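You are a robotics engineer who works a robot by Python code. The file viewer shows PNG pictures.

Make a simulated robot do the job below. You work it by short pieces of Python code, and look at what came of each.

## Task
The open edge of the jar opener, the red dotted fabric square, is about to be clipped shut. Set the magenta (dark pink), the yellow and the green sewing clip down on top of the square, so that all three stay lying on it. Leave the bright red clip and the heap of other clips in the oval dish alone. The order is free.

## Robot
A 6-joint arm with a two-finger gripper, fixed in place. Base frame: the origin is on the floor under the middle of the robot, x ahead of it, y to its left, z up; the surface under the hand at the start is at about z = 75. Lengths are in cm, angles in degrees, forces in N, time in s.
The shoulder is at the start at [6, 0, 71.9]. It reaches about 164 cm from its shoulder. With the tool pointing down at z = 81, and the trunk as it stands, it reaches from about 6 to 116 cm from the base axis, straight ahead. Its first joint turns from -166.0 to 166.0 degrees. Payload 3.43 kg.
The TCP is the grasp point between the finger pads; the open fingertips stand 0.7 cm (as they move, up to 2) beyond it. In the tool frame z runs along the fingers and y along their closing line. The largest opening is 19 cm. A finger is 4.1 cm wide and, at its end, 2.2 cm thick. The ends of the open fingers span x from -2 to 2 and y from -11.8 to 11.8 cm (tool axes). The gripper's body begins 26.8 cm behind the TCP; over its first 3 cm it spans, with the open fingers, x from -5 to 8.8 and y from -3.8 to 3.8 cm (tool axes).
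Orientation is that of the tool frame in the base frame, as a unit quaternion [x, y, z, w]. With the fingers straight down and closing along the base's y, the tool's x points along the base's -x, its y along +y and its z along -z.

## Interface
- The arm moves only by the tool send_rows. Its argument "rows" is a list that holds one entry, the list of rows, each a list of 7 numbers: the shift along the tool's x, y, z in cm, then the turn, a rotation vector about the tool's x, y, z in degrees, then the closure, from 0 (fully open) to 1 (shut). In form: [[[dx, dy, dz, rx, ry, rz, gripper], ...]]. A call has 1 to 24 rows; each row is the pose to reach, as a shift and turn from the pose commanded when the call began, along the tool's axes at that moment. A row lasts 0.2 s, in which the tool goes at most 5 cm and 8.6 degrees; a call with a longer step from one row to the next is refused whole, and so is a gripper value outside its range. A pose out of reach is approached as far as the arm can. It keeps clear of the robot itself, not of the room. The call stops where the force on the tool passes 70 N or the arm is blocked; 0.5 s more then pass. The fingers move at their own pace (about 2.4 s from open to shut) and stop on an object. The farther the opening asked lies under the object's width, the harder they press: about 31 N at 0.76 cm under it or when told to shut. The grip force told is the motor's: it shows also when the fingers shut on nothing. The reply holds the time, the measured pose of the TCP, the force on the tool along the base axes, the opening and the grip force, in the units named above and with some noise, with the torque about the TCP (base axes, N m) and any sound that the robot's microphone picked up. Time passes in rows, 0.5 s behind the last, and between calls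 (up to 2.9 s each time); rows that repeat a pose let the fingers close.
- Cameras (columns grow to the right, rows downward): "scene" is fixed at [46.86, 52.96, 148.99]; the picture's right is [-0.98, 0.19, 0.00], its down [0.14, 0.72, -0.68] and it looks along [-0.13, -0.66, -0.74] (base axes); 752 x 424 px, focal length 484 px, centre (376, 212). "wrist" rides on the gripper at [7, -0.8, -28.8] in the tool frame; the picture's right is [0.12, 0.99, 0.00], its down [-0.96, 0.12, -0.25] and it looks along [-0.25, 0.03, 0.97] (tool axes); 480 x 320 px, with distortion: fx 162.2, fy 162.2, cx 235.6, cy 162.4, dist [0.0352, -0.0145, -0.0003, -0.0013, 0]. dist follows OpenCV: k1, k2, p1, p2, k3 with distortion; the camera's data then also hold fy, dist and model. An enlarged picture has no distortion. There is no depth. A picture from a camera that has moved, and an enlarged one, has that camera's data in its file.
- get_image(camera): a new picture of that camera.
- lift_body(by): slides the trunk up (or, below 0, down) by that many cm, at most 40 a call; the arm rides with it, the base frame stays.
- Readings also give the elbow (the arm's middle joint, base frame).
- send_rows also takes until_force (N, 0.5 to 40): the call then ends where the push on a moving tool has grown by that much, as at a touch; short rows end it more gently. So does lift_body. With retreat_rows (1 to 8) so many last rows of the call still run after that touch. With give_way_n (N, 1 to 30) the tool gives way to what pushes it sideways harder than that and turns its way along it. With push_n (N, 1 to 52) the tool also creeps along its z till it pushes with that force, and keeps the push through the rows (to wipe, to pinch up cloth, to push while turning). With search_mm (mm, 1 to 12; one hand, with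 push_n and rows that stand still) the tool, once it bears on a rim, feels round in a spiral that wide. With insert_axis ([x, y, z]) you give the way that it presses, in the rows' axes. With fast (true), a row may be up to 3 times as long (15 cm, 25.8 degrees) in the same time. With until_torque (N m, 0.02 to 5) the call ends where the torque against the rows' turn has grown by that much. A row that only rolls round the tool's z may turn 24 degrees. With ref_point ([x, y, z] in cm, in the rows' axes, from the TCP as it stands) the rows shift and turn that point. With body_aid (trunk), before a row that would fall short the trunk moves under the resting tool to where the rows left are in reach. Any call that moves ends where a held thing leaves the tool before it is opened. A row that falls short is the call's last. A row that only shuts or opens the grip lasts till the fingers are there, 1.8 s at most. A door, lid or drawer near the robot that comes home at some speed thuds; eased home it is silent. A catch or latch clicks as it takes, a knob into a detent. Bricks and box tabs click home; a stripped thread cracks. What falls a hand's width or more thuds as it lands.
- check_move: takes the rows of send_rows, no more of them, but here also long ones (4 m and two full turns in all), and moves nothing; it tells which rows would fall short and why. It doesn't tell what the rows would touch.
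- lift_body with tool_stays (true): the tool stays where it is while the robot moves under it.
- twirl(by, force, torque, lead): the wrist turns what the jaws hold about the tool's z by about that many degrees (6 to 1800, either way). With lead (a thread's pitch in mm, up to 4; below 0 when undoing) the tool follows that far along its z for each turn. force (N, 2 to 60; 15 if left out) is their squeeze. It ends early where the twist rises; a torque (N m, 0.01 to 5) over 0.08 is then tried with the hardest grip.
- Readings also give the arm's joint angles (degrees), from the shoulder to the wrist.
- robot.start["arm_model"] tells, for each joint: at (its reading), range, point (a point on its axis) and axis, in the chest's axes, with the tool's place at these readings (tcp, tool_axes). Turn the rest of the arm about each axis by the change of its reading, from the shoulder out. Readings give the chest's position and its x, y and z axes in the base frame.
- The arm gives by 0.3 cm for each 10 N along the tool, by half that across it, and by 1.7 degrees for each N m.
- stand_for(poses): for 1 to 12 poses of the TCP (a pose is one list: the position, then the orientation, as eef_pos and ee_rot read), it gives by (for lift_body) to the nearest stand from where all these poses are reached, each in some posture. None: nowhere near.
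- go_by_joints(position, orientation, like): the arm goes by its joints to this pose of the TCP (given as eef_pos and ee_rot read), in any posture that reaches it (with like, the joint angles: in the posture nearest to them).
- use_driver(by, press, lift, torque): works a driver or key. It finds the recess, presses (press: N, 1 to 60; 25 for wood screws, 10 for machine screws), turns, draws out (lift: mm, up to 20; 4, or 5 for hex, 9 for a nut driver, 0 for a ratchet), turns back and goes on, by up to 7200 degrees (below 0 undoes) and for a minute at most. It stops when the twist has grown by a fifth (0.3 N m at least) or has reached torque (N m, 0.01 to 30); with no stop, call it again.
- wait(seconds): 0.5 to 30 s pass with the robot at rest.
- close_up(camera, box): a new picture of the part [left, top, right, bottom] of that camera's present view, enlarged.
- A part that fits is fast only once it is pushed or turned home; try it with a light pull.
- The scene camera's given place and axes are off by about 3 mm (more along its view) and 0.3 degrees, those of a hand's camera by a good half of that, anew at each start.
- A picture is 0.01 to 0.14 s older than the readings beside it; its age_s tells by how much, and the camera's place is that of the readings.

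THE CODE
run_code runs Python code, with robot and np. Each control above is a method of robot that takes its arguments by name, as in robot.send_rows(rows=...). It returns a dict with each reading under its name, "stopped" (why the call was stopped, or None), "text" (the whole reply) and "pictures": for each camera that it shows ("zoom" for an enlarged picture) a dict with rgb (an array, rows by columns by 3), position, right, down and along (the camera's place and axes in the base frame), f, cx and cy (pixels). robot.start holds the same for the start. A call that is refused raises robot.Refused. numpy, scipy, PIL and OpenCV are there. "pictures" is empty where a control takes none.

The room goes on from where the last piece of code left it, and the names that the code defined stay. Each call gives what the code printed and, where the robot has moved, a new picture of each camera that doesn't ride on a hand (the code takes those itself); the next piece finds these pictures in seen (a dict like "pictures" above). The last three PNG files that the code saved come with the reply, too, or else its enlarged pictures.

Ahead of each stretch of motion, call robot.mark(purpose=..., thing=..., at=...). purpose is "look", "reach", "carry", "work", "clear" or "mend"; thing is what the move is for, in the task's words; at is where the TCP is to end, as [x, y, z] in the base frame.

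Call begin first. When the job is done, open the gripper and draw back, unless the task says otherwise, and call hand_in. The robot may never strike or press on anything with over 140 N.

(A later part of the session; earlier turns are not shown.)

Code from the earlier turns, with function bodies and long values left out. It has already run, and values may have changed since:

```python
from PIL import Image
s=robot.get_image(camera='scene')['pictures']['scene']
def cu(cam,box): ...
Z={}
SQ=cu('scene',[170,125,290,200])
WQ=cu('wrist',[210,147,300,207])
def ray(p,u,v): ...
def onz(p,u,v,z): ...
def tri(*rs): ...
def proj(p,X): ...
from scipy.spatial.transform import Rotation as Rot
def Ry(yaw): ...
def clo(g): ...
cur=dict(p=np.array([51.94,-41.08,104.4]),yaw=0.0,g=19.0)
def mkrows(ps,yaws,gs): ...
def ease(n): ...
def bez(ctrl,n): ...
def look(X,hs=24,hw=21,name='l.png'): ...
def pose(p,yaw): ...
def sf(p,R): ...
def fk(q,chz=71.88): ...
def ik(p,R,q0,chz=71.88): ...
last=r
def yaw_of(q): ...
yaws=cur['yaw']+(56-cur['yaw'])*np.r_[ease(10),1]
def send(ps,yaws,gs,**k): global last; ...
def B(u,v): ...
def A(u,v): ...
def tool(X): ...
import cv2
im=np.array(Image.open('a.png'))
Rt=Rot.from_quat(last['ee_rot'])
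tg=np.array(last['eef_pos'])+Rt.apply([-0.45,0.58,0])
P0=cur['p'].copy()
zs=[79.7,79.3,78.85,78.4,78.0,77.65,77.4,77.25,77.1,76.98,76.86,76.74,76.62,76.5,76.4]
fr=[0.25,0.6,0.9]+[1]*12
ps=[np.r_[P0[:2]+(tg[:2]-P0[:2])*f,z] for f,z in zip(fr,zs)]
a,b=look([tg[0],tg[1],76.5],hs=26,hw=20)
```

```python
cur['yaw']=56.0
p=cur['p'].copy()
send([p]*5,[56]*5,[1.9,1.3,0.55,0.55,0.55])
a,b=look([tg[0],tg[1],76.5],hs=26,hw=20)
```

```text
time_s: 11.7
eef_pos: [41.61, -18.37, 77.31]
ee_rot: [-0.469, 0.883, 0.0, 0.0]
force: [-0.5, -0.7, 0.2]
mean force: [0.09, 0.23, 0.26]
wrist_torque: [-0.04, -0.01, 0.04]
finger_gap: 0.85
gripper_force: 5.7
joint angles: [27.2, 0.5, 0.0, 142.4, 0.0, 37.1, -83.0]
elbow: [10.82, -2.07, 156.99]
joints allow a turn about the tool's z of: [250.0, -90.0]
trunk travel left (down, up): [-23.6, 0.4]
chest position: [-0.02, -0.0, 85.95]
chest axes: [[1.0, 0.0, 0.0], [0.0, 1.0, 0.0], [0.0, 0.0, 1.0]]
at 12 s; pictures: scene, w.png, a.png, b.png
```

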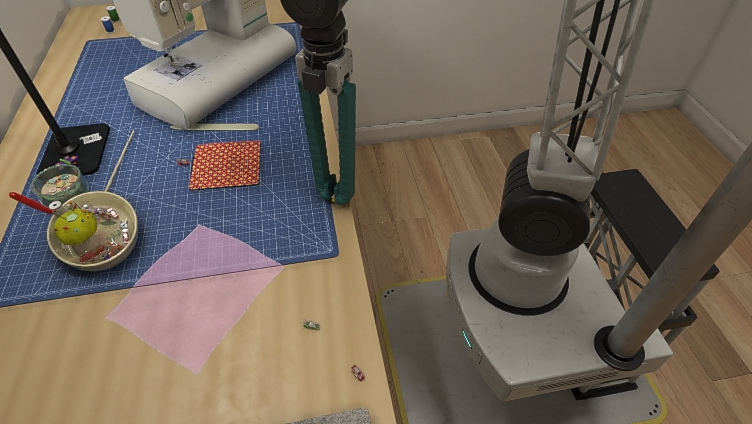

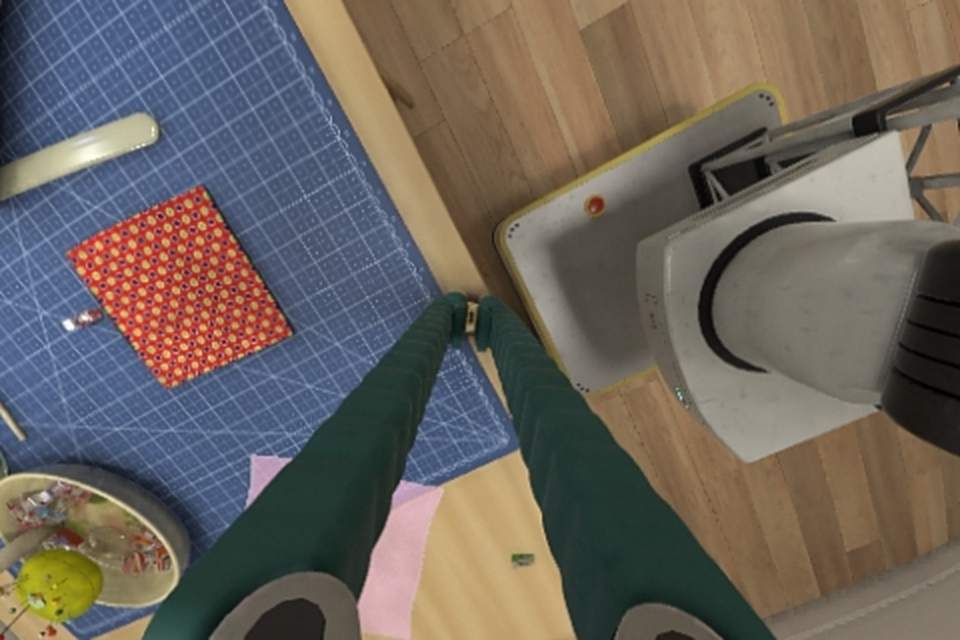

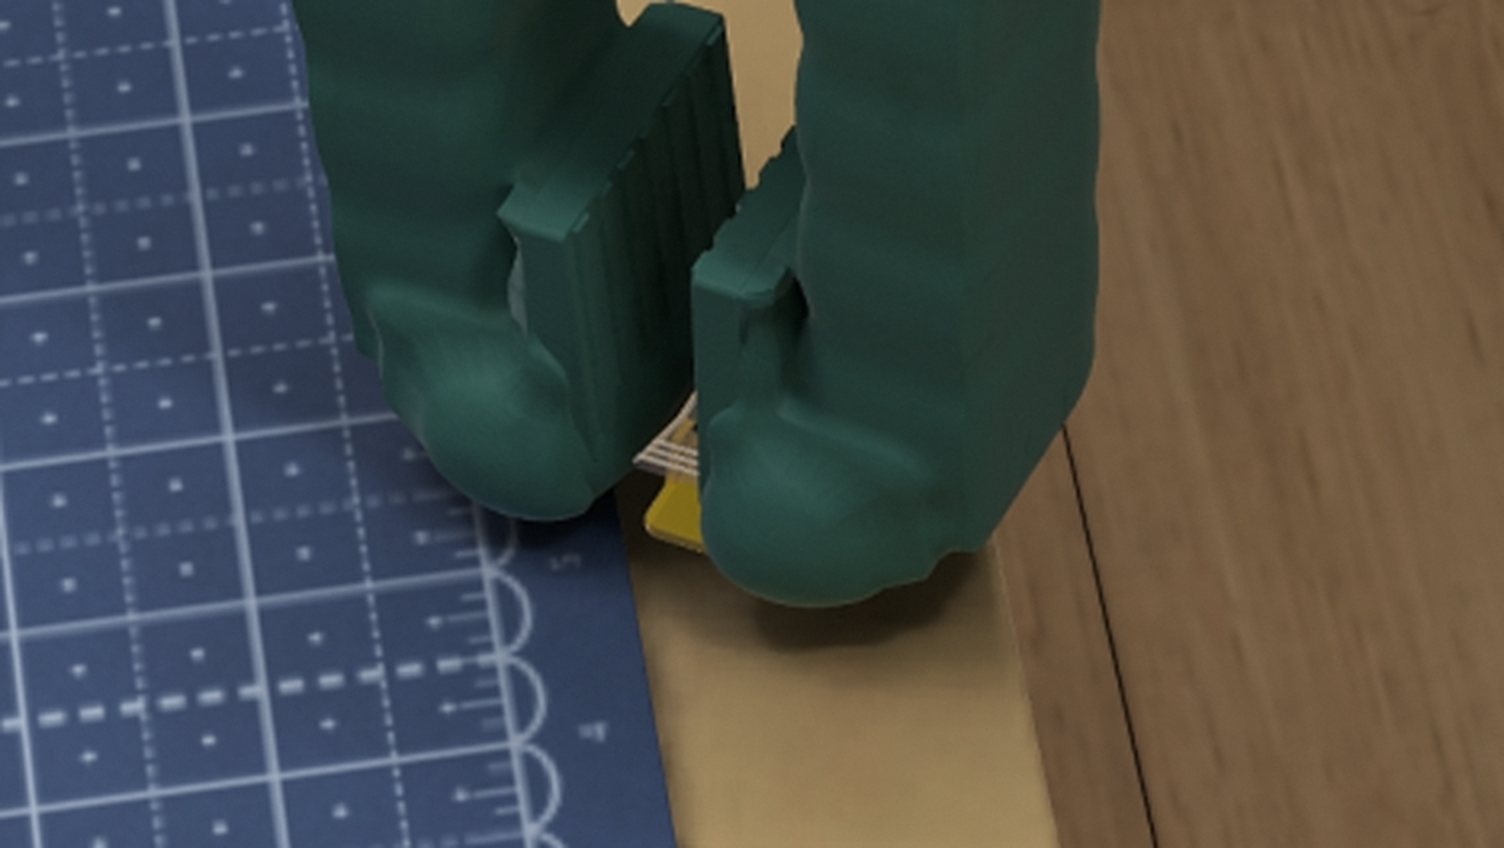

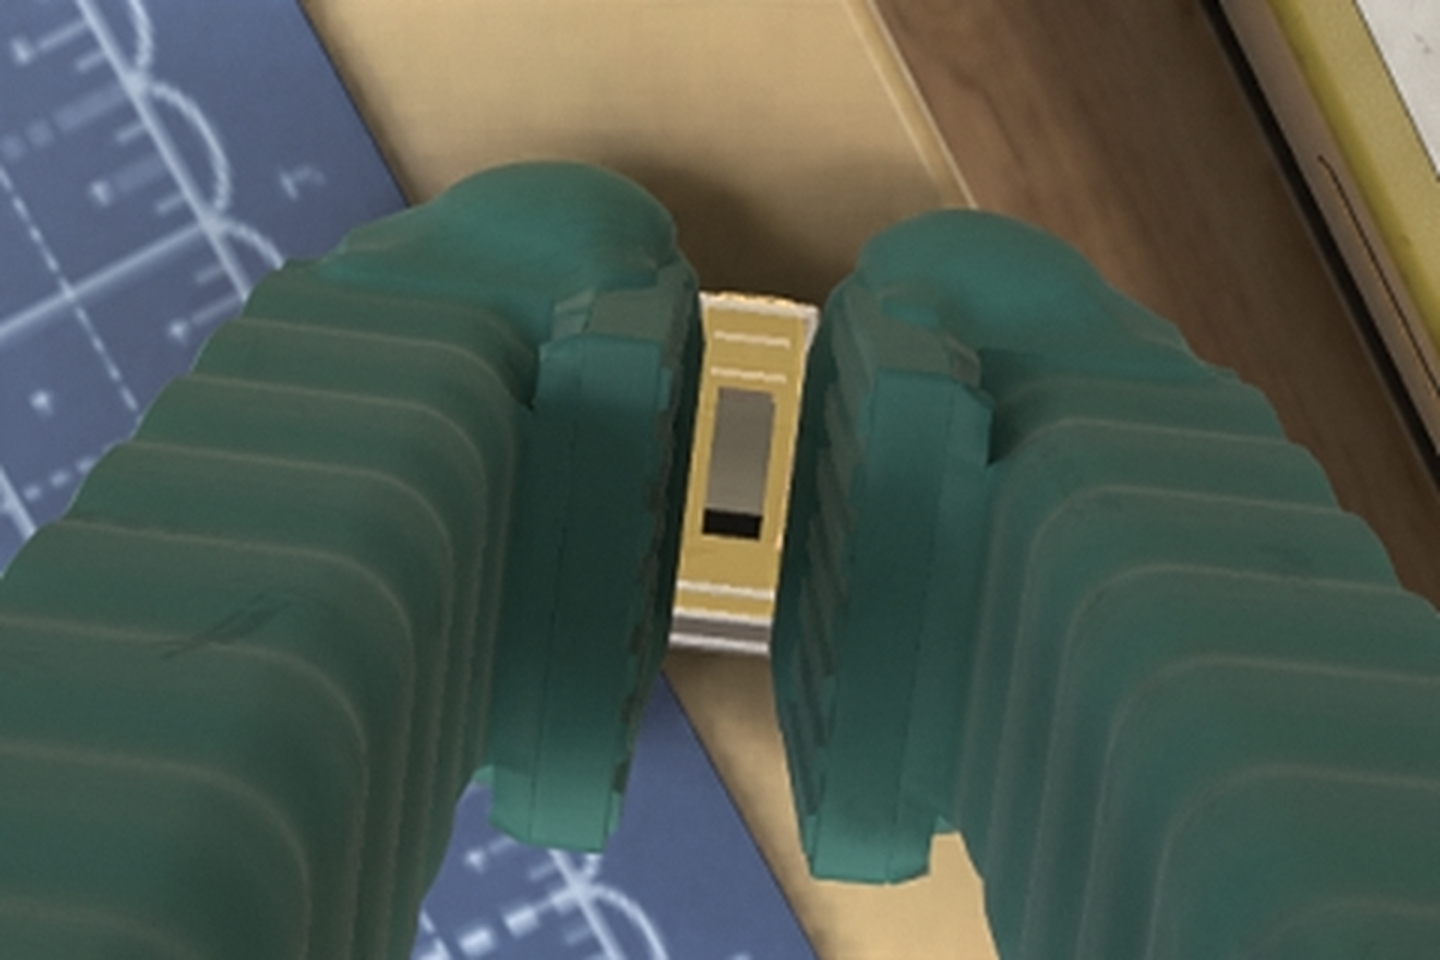

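```python
bY=b;lastY=dict(last)
# reference: where a centred clip's spring end lies in the tool frame
ref=tool(onz(b,732/3,524/3,76.15));print('ref black',ref, 'nose',tool(onz(b,758/3,300/3,75.4)),'tail',tool(onz(b,718/3,650/3,76.4)))
w=robot.get_image(camera='wrist')['pictures']['wrist']
Q=cu('wrist',[10,85,175,195]);Image.fromarray(Q['rgb']).resize((1440,960),Image.LANCZOS).save('q.png')
for aa,bb in [((378,228),(343,716)),((1097,177),(458,133)),((1077,668),(1085,243)),((287,732),(935,815))]:
    print(onz(SQ,aa[0]/2,aa[1]/2,75.7),onz(WQ,bb[0]/3,bb[1]/3,75.7))
u,v=proj(s,[58,-25.7,75.6]);E=cu('scene',[u-20,v-10,u+12,v+8]);Image.fromarray(E['rgb']).resize((1504,848),Image.LANCZOS).save('e.png');print(E['f'])
print('scene yellow black',onz(Z['yel'],1117-752,197,76.15),'wrist',onz(b,700/3,521/3,76.15))
```

```text
ref black [-0.43  0.11  1.16] nose [1.24 0.12 1.91] tail [-1.4   0.11  0.91]
[ 71.78 -41.73  75.7 ] [ 71.27 -40.39  75.7 ]
[ 57.06 -40.64  75.7 ] [ 56.82 -39.41  75.7 ]
[ 57.84 -25.78  75.7 ] [ 57.67 -24.9   75.7 ]
[ 72.59 -26.8   75.7 ] [ 72.15 -25.9   75.7 ]
7749.1
scene yellow black [ 42.07 -18.76  76.15] wrist [ 41.97 -18.09  76.15]
at 12 s; pictures: q.png, e.png
```

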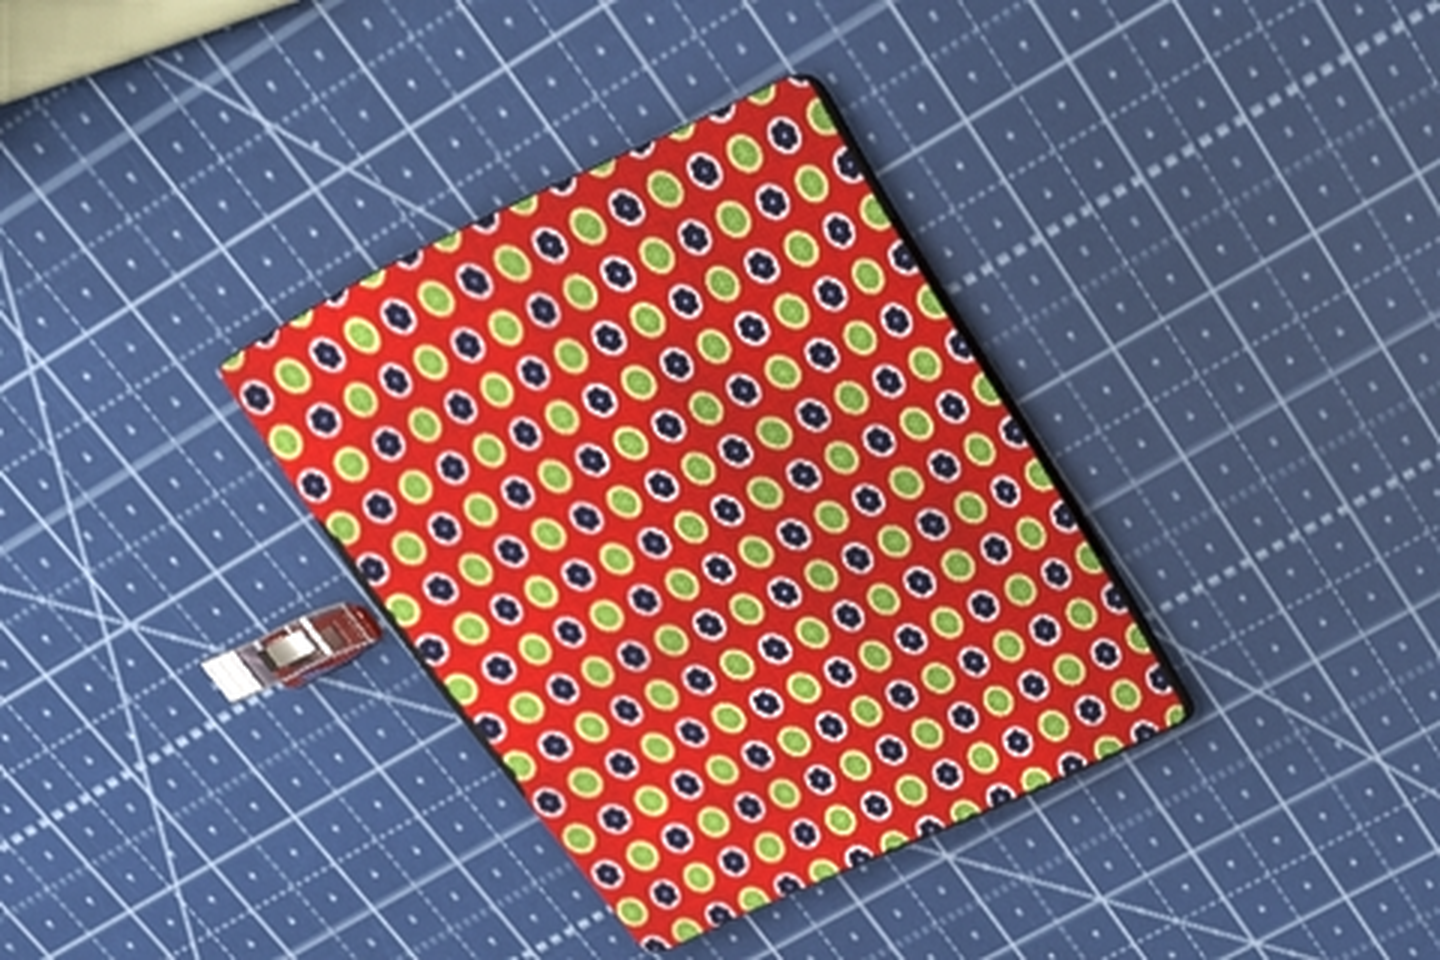

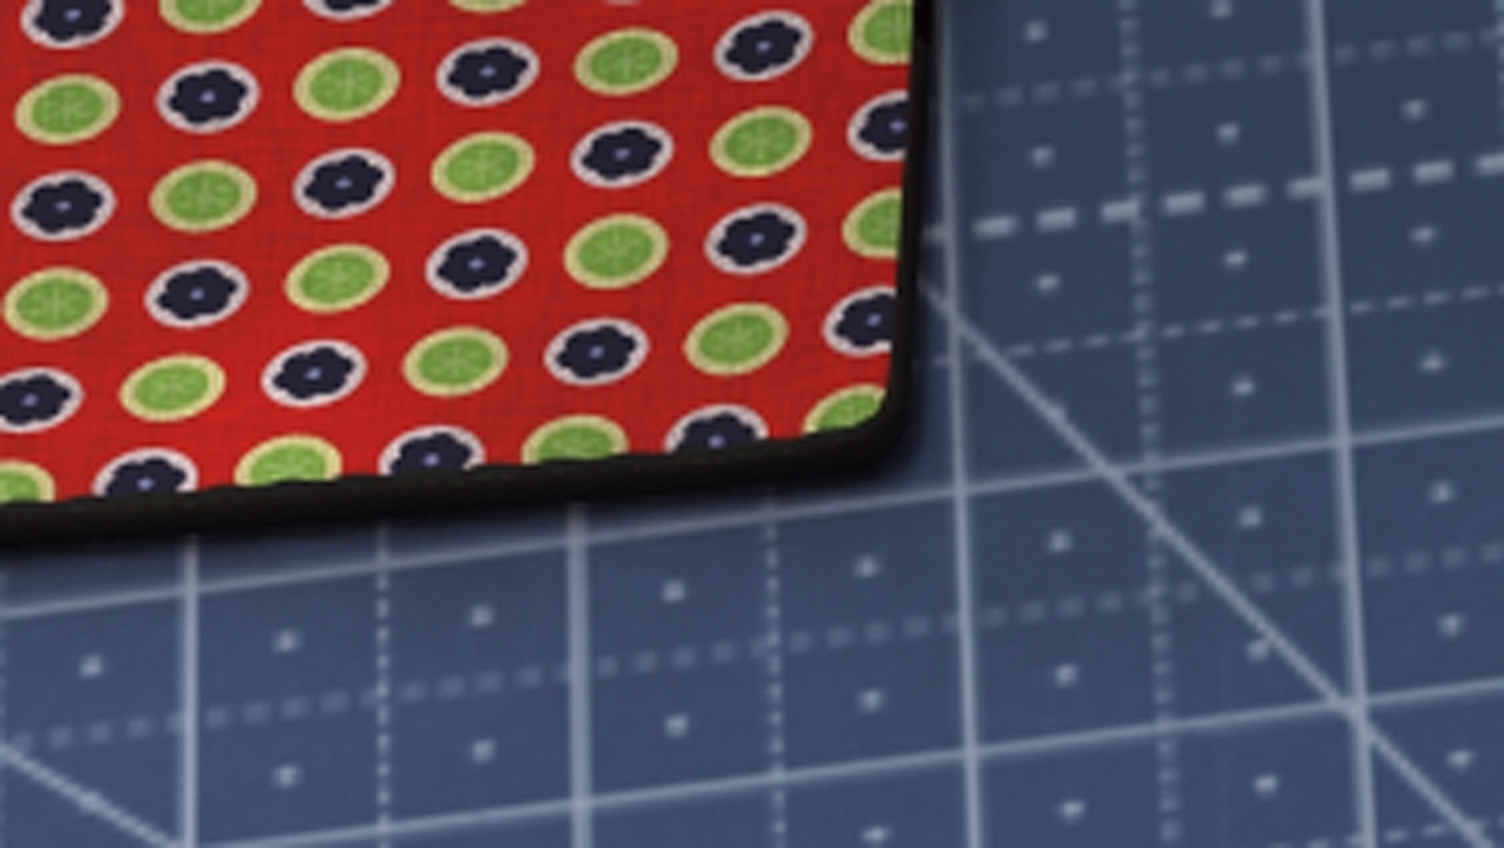

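```python
S1=np.array([64.3,-35.9,79.0])
P0=cur['p'].copy();n=14
ps=bez([P0,P0+[0,0,7],S1+[-2,1.5,7],S1],n)
yaws=56+(-4-56)*np.r_[0,ease(n-2),1]
robot.mark(purpose='carry',thing='yellow sewing clip',at=[64.3,-35.9,78.1])
send(ps,yaws,[0.55]*n)
a,b=look([S1[0],S1[1],77.5],hs=26,hw=20)
```

```text
time_s: 14.8
eef_pos: [64.34, -35.87, 78.93]
ee_rot: [0.038, 0.999, 0.0, -0.002]
force: [0.0, -0.5, -0.2]
wrist_torque: [0.03, -0.01, -0.01]
finger_gap: 0.87
gripper_force: 5.7
joint angles: [31.6, 19.0, 0.0, 113.3, -0.1, 47.9, -27.2]
elbow: [29.45, -14.3, 151.75]
joints allow a turn about the tool's z of: [200.0, -140.0]
trunk travel left (down, up): [-23.6, 0.4]
chest position: [-0.02, -0.02, 85.95]
chest axes: [[1.0, 0.0, -0.0001], [0.0, 1.0, 0.0002], [0.0001, -0.0002, 1.0]]
at 15 s; pictures: scene, w.png, a.png, b.png
```

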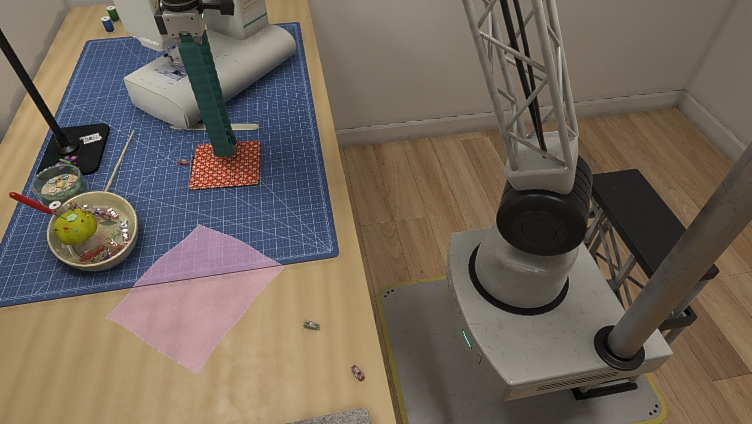

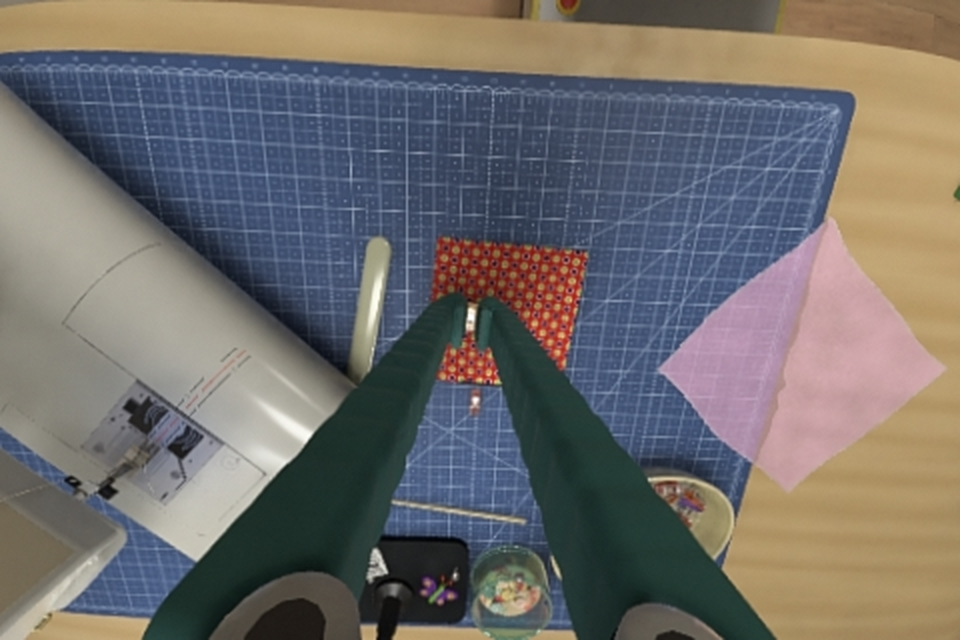

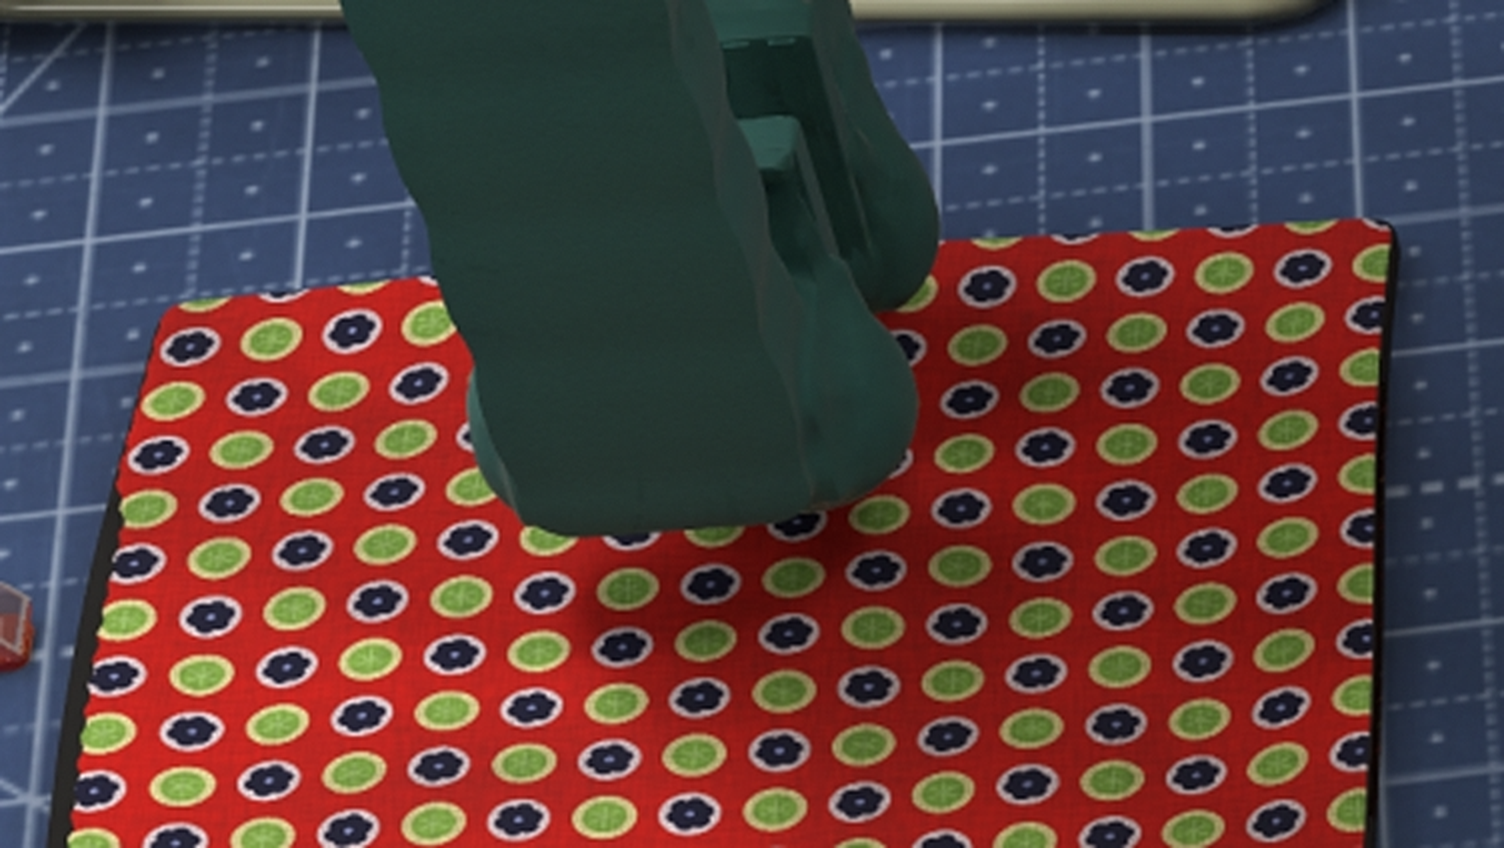

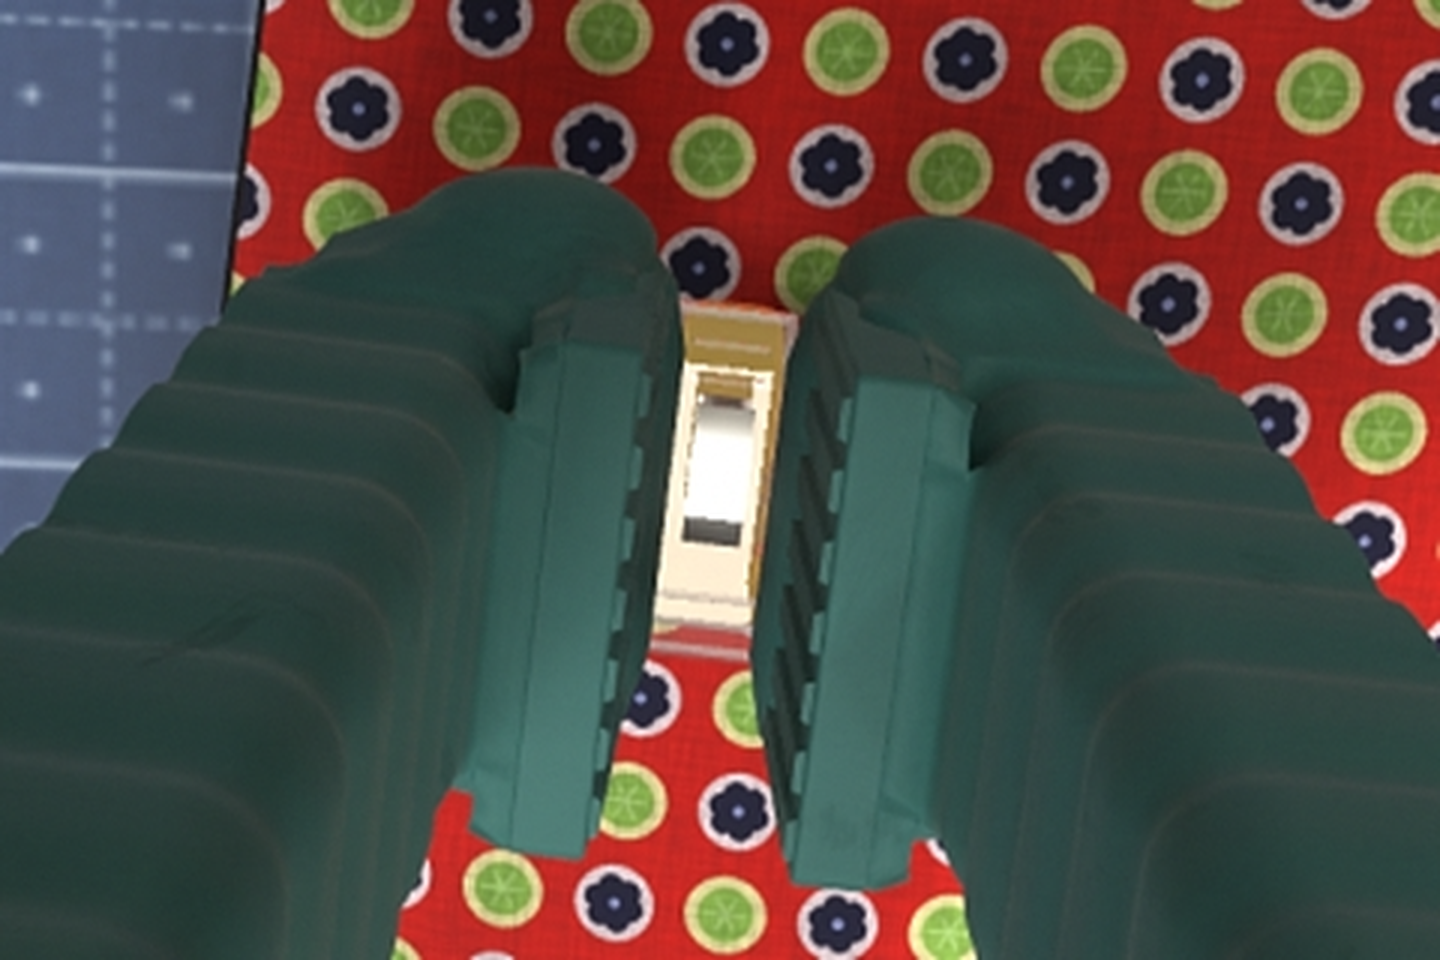

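```python
zs=[78.75,78.5,78.35,78.23,78.12,78.02,77.92,77.82,77.72]
send([[S1[0],S1[1],z] for z in zs],[-4]*len(zs),[0.55]*len(zs),until_force=1.8)
a,b=look([S1[0],S1[1],76.8],hs=26,hw=20)
```

```text
time_s: 16.9
eef_pos: [64.25, -35.98, 77.79]
ee_rot: [0.038, 0.999, 0.001, 0.001]
force: [-0.4, 0.0, 2.0]
wrist_torque: [0.03, -0.02, -0.02]
finger_gap: 0.87
gripper_force: 6.2
joint angles: [31.6, 19.5, 0.0, 114.1, -0.1, 46.4, -27.3]
elbow: [30.0, -14.61, 151.19]
joints allow a turn about the tool's z of: [200.0, -140.0]
trunk travel left (down, up): [-23.6, 0.4]
chest position: [-0.02, -0.01, 85.95]
chest axes: [[1.0, 0.0, 0.0], [0.0, 1.0, 0.0], [0.0, 0.0, 1.0]]
at 17 s; pictures: scene, w.png, a.png, b.png
```

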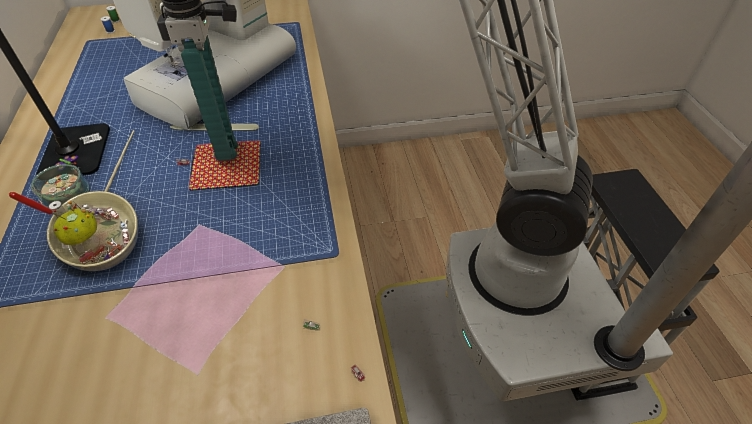

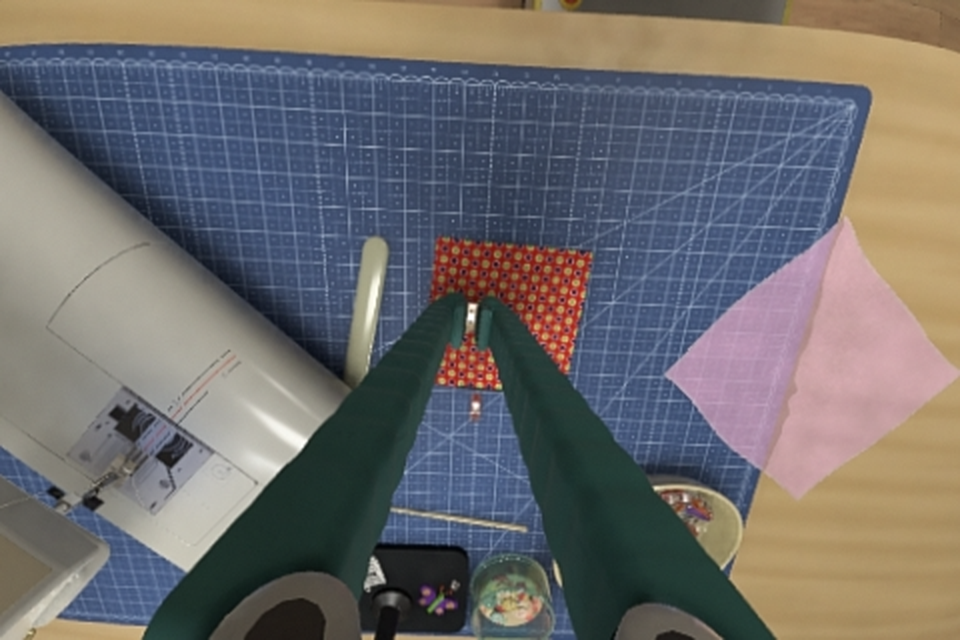

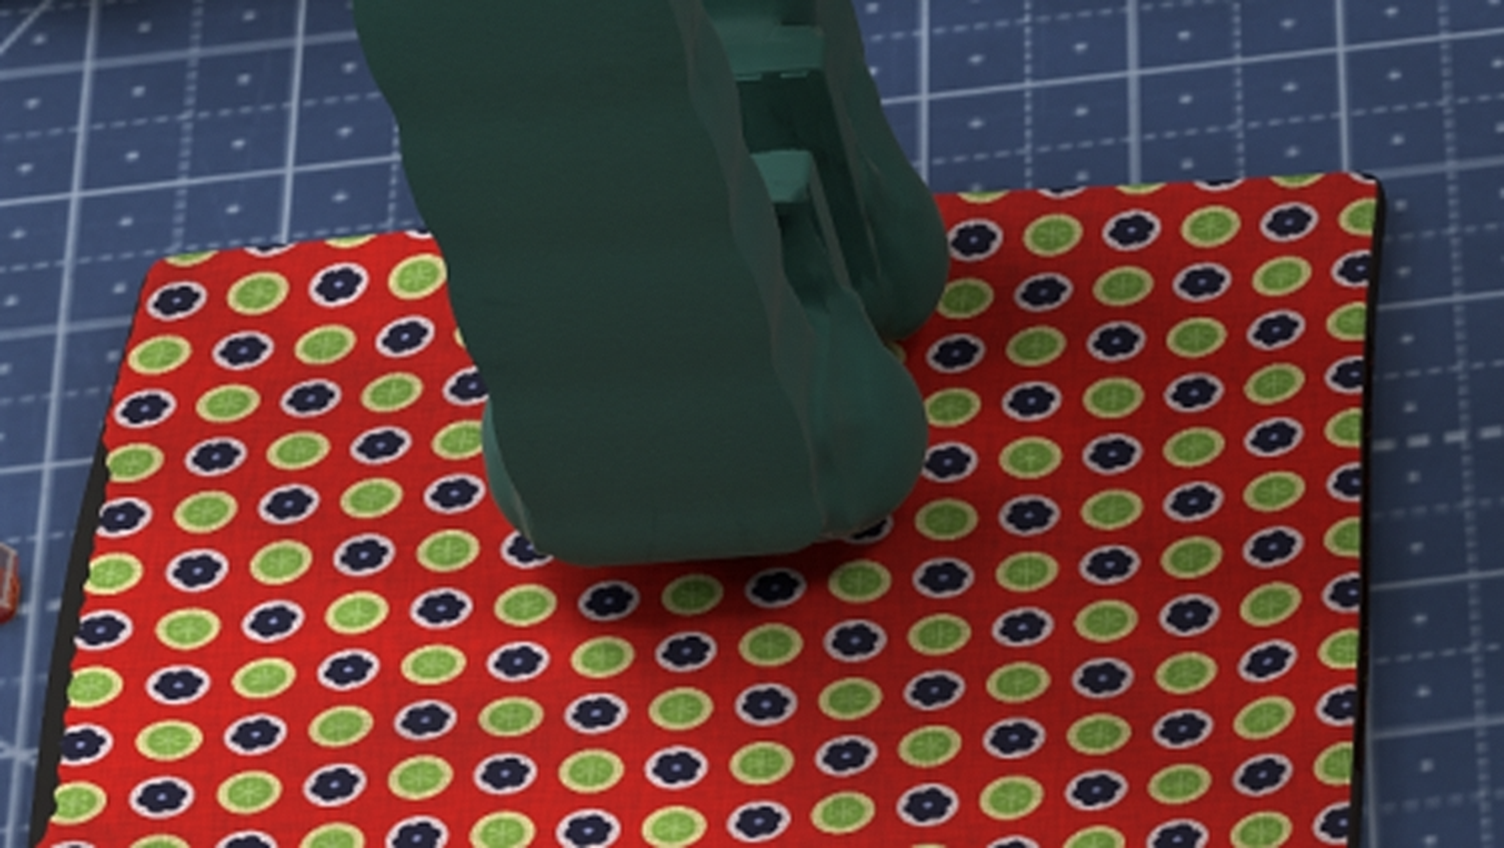

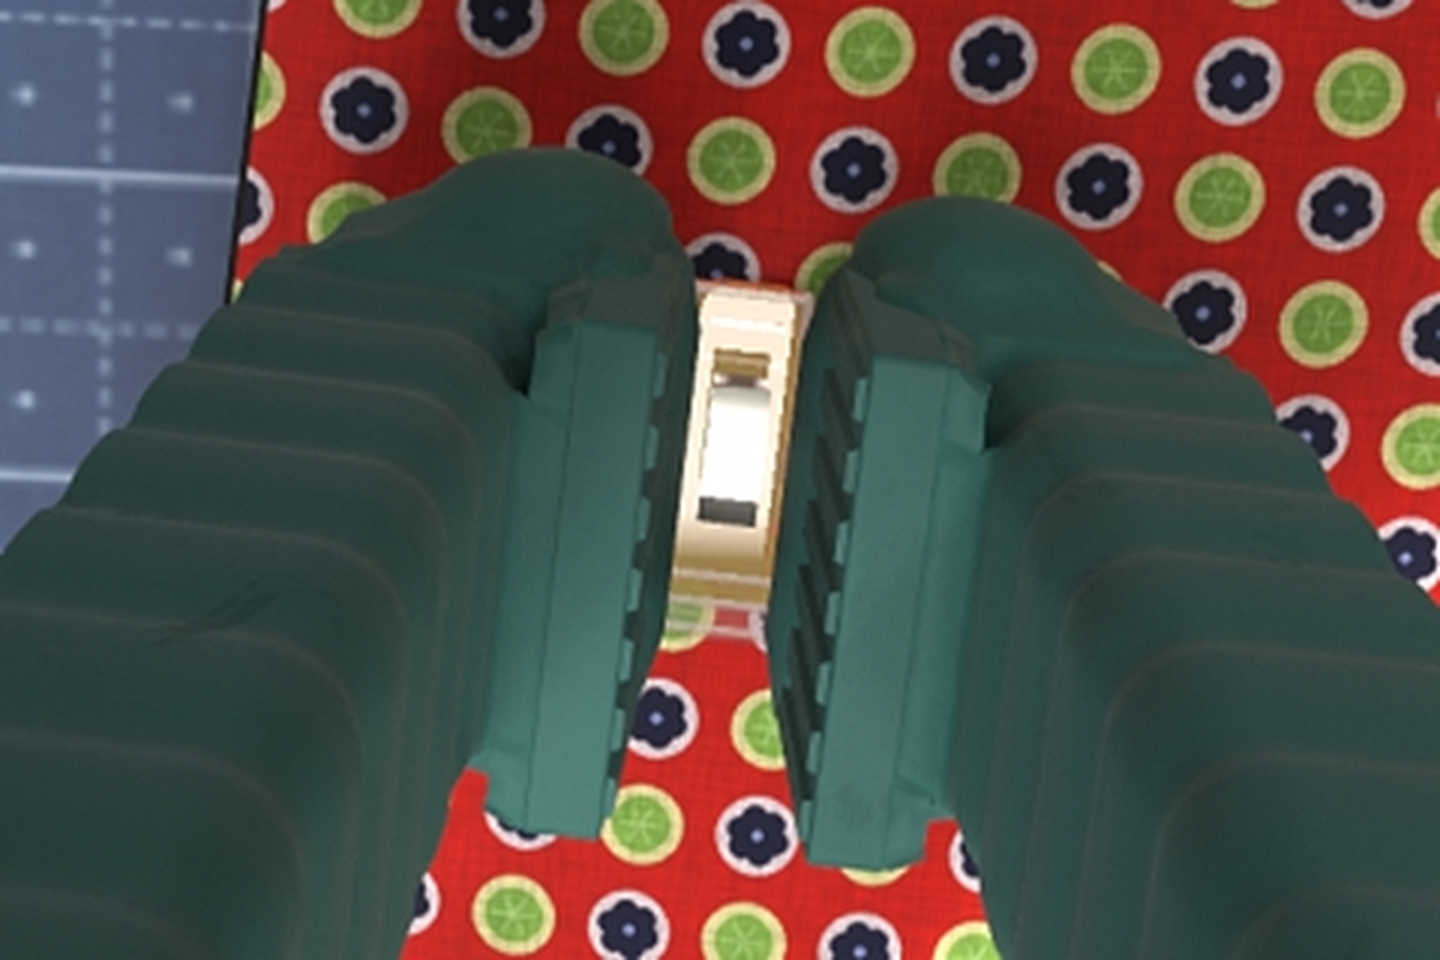

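```python
def release(thing,up=3.0,g=2.4):
    p=cur['p'].copy();y=cur['yaw']
    robot.mark(purpose='clear',thing=thing,at=[float(p[0]),float(p[1]),float(p[2]+up)])
    ps=[p,p+[0,0,0.03],p+[0,0,0.08],p+[0,0,0.2]]+[p+[0,0,up*f] for f in (0.25,0.6,1.0)]
    return send(ps,[y]*7,[1.5]+[g]*6)
release('yellow sewing clip')
Gh=np.array([49.85,10.55,79.6]);P0=cur['p'].copy();n=17
ps=bez([P0,P0+[-1,3,5],Gh+[1,-3,7],Gh],n)
yaws=-4+(-21.5+4)*ease(n)
robot.mark(purpose='reach',thing='green sewing clip',at=[49.85,10.55,77.15])
send(ps,yaws,[2.8]*n)
a,b=look([Gh[0],Gh[1],76.8],hs=26,hw=20)
C=cu('scene',[170,125,290,200]);Image.fromarray(C['rgb']).resize((1504,848),Image.LANCZOS).save('sq.png')
```

```text
time_s: 19.3
eef_pos: [64.28, -35.91, 80.68]
ee_rot: [0.038, 0.999, 0.001, 0.001]
force: [0.1, 0.3, 0.3]
wrist_torque: [0.0, -0.02, -0.01]
finger_gap: 2.36
gripper_force: 0.0
joint angles: [31.6, 18.1, 0.0, 112.6, 0.0, 49.4, -27.3]
elbow: [28.41, -14.21, 151.65]
joints allow a turn about the tool's z of: [200.0, -140.0]
trunk travel left (down, up): [-23.6, 0.4]
chest position: [-0.02, -0.01, 85.95]
chest axes: [[1.0, 0.0, 0.0], [0.0, 1.0, 0.0001], [0.0, -0.0001, 1.0]]
time_s: 23.2
eef_pos: [49.99, 10.46, 79.57]
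ee_rot: [0.187, 0.982, 0.001, 0.001]
force: [-0.1, 0.0, 0.0]
wrist_torque: [0.02, -0.03, 0.02]
finger_gap: 2.75
gripper_force: 0.0
joint angles: [-13.5, 2.5, 0.0, 136.4, 0.0, 41.0, 35.0]
elbow: [13.62, 1.7, 156.68]
joints allow a turn about the tool's z of: [130.0, -200.0]
trunk travel left (down, up): [-23.6, 0.4]
chest position: [-0.02, -0.0, 85.95]
chest axes: [[1.0, 0.0, 0.0], [0.0, 1.0, -0.0001], [0.0, 0.0001, 1.0]]
at 23 s; pictures: scene, a.png, b.png, sq.png
```

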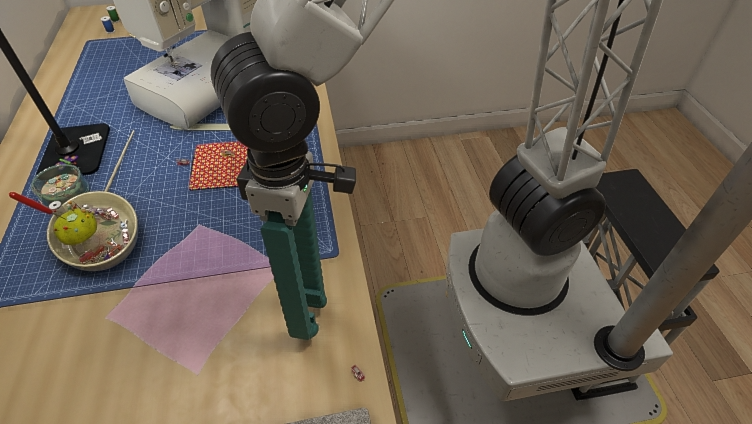

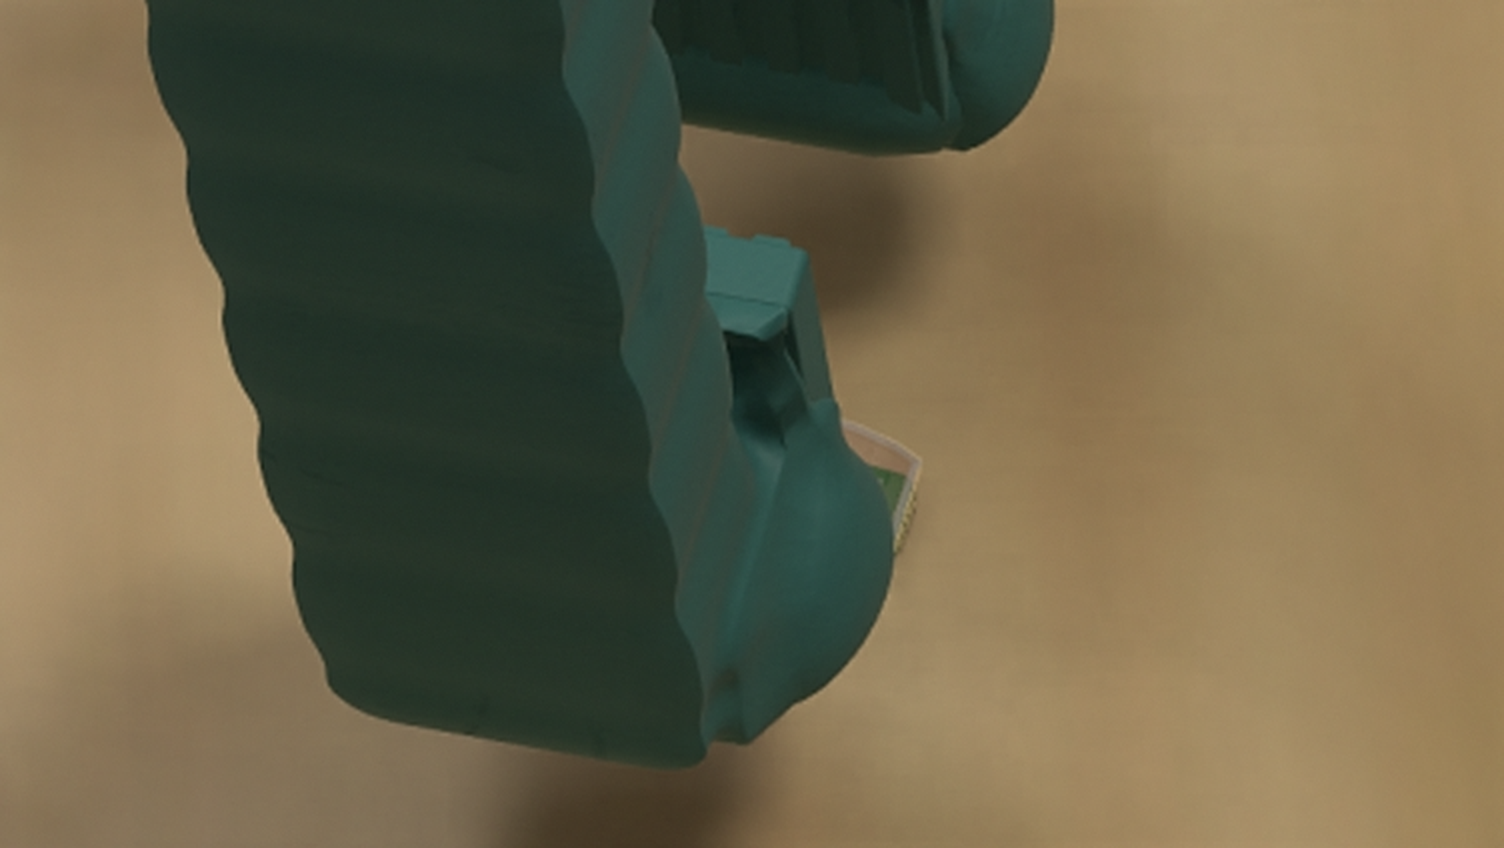

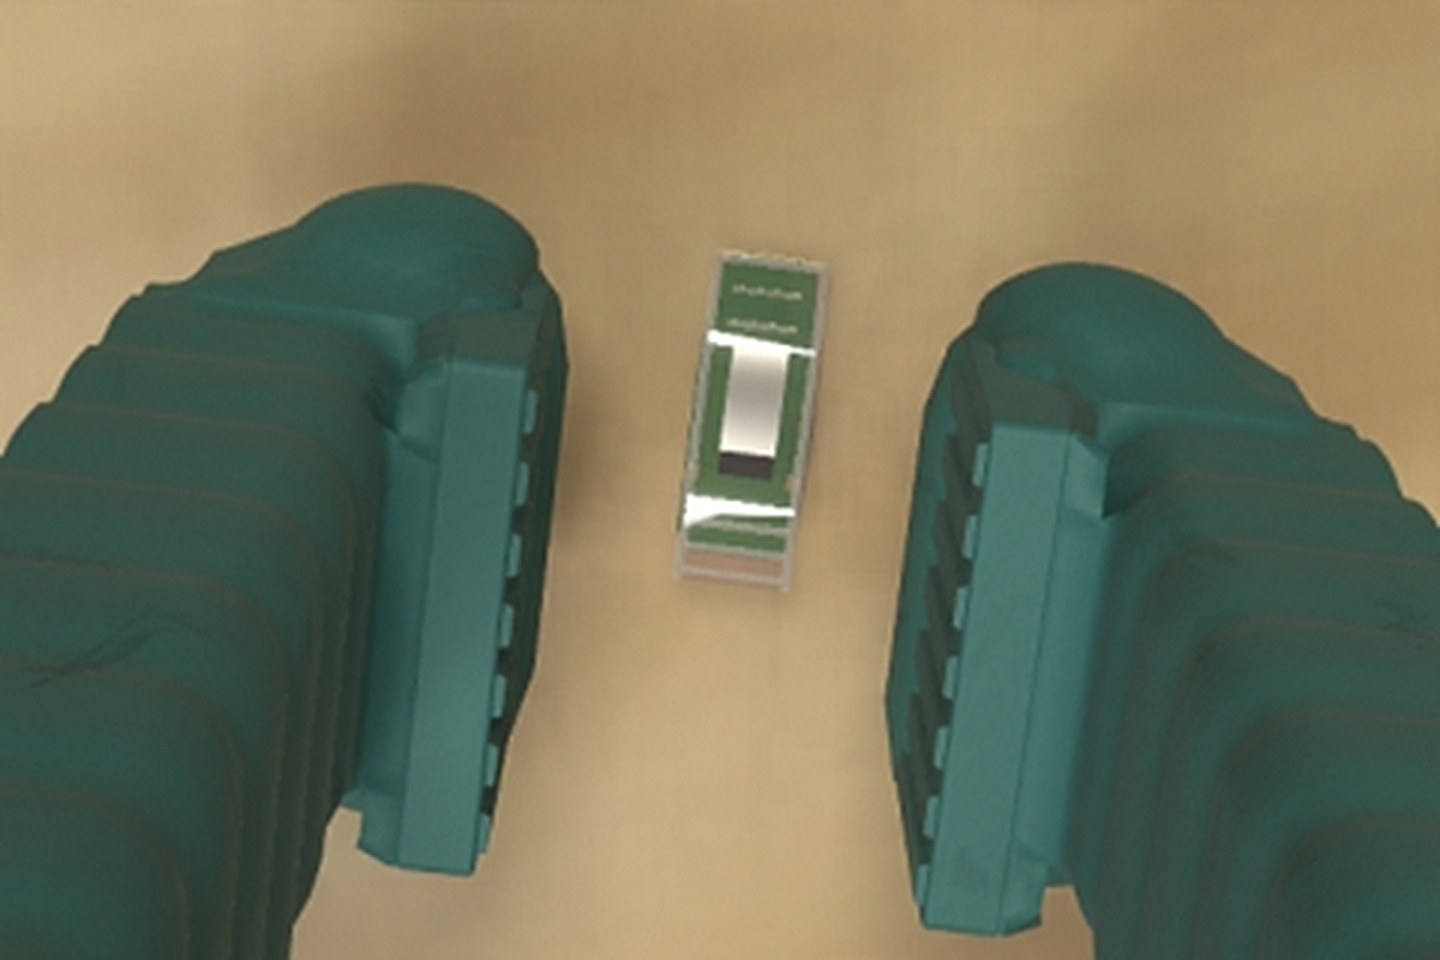

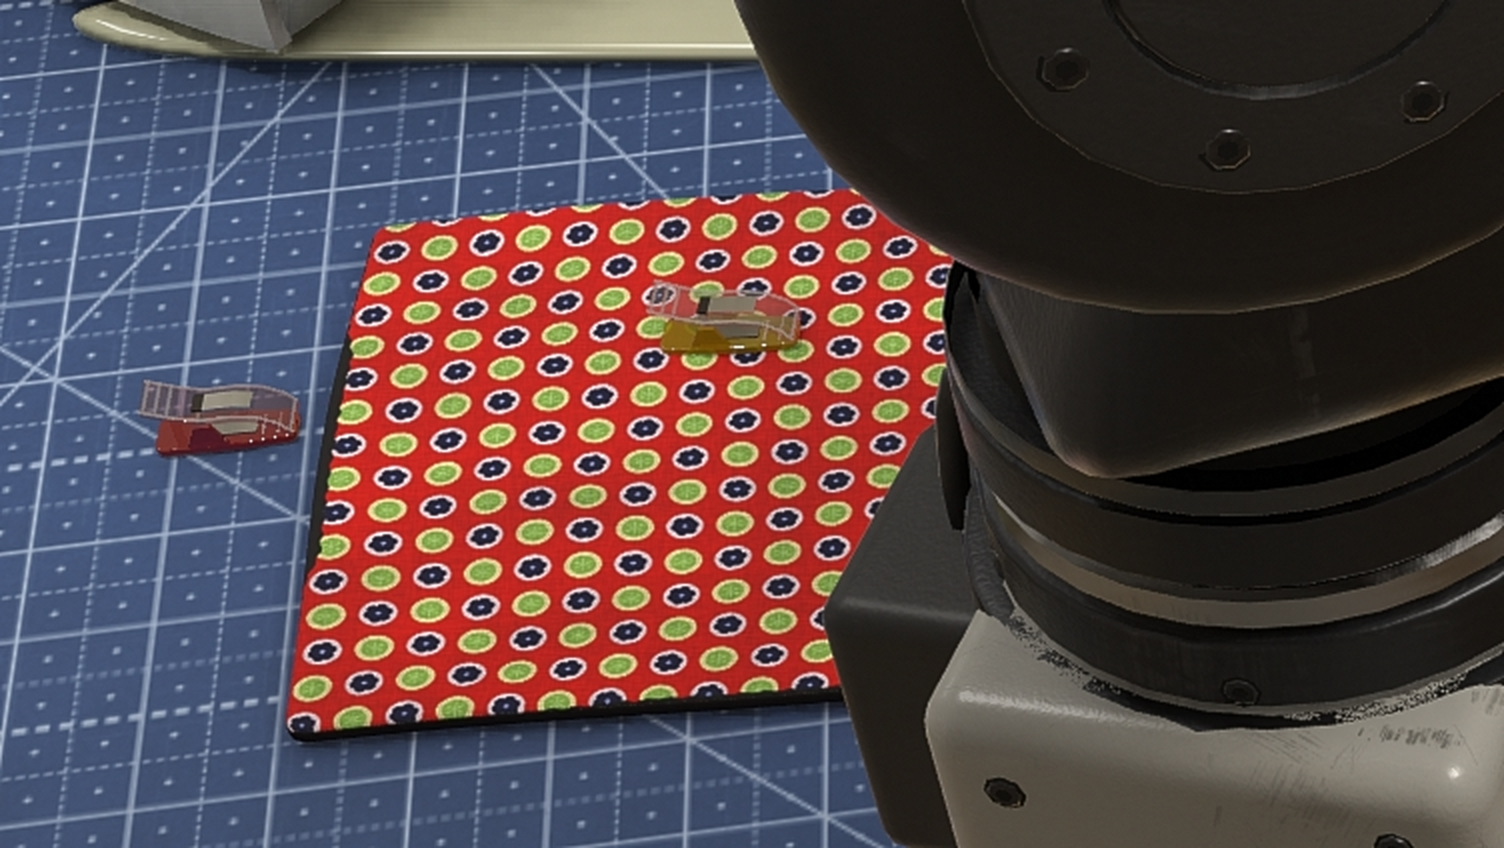

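```python
def grasp(black,nose,tail,thing,z=77.22):
    Rt=Rot.from_quat(last['ee_rot'])
    X=onz(b,black[0]/3,black[1]/3,76.15);N=onz(b,nose[0]/3,nose[1]/3,75.4);Tl=onz(b,tail[0]/3,tail[1]/3,76.4)
    d=Tl-N;ang=np.degrees(np.arctan2(d[1],d[0]));ang=(ang-cur['yaw']+90)%180-90+cur['yaw']
    c=(N+Tl)/2-Rt.apply([-0.08,0.11,0]);print('centre',c,'angle',ang,'tool',tool(c),'black',tool(X))
    assert np.linalg.norm(tool(c)[:2])<1.2 and abs(ang-cur['yaw'])<6
    P0=cur['p'].copy();y0=cur['yaw']
    fz=[0.1,0.3,0.55,0.78,0.93,1,1,1,1,1];fr=[0.3,0.7,1,1,1,1,1,1,1,1]
    ps=[np.r_[P0[:2]+(c[:2]-P0[:2])*f,P0[2]+(z-P0[2])*h] for f,h in zip(fr,fz)]
    robot.mark(purpose='reach',thing=thing,at=[float(c[0]),float(c[1]),z])
    send(ps,[y0+(ang-y0)*f for f in fr],[cur['g']]*5+[2.4,1.8,1.25,0.55,0.55])
    return c
c=grasp((746,466),(773,257),(732,585),'green sewing clip')
a,b=look([c[0],c[1],76.5],hs=30,hw=20)
```

```text
centre [49.51 10.82 75.9 ] angle -22.272129965188128 tool [0.59 0.15 3.67] black [0.16 0.25 3.42]
time_s: 26.1
eef_pos: [49.65, 10.92, 77.18]
ee_rot: [0.194, 0.981, -0.001, 0.0]
force: [-0.5, 0.2, -0.9]
mean force: [-0.16, -0.11, 0.22]
wrist_torque: [-0.02, -0.01, 0.03]
finger_gap: 0.94
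gripper_force: 21.3
joint angles: [-14.0, 4.2, 0.0, 138.1, -0.1, 37.7, 36.4]
elbow: [15.52, 2.68, 156.5]
joints allow a turn about the tool's z of: [130.0, -210.0]
trunk travel left (down, up): [-23.6, 0.4]
chest position: [-0.02, -0.0, 85.95]
chest axes: [[1.0, 0.0, 0.0], [0.0, 1.0, -0.0001], [0.0, 0.0001, 1.0]]
at 26 s; pictures: scene, w.png, a.png, b.png
```

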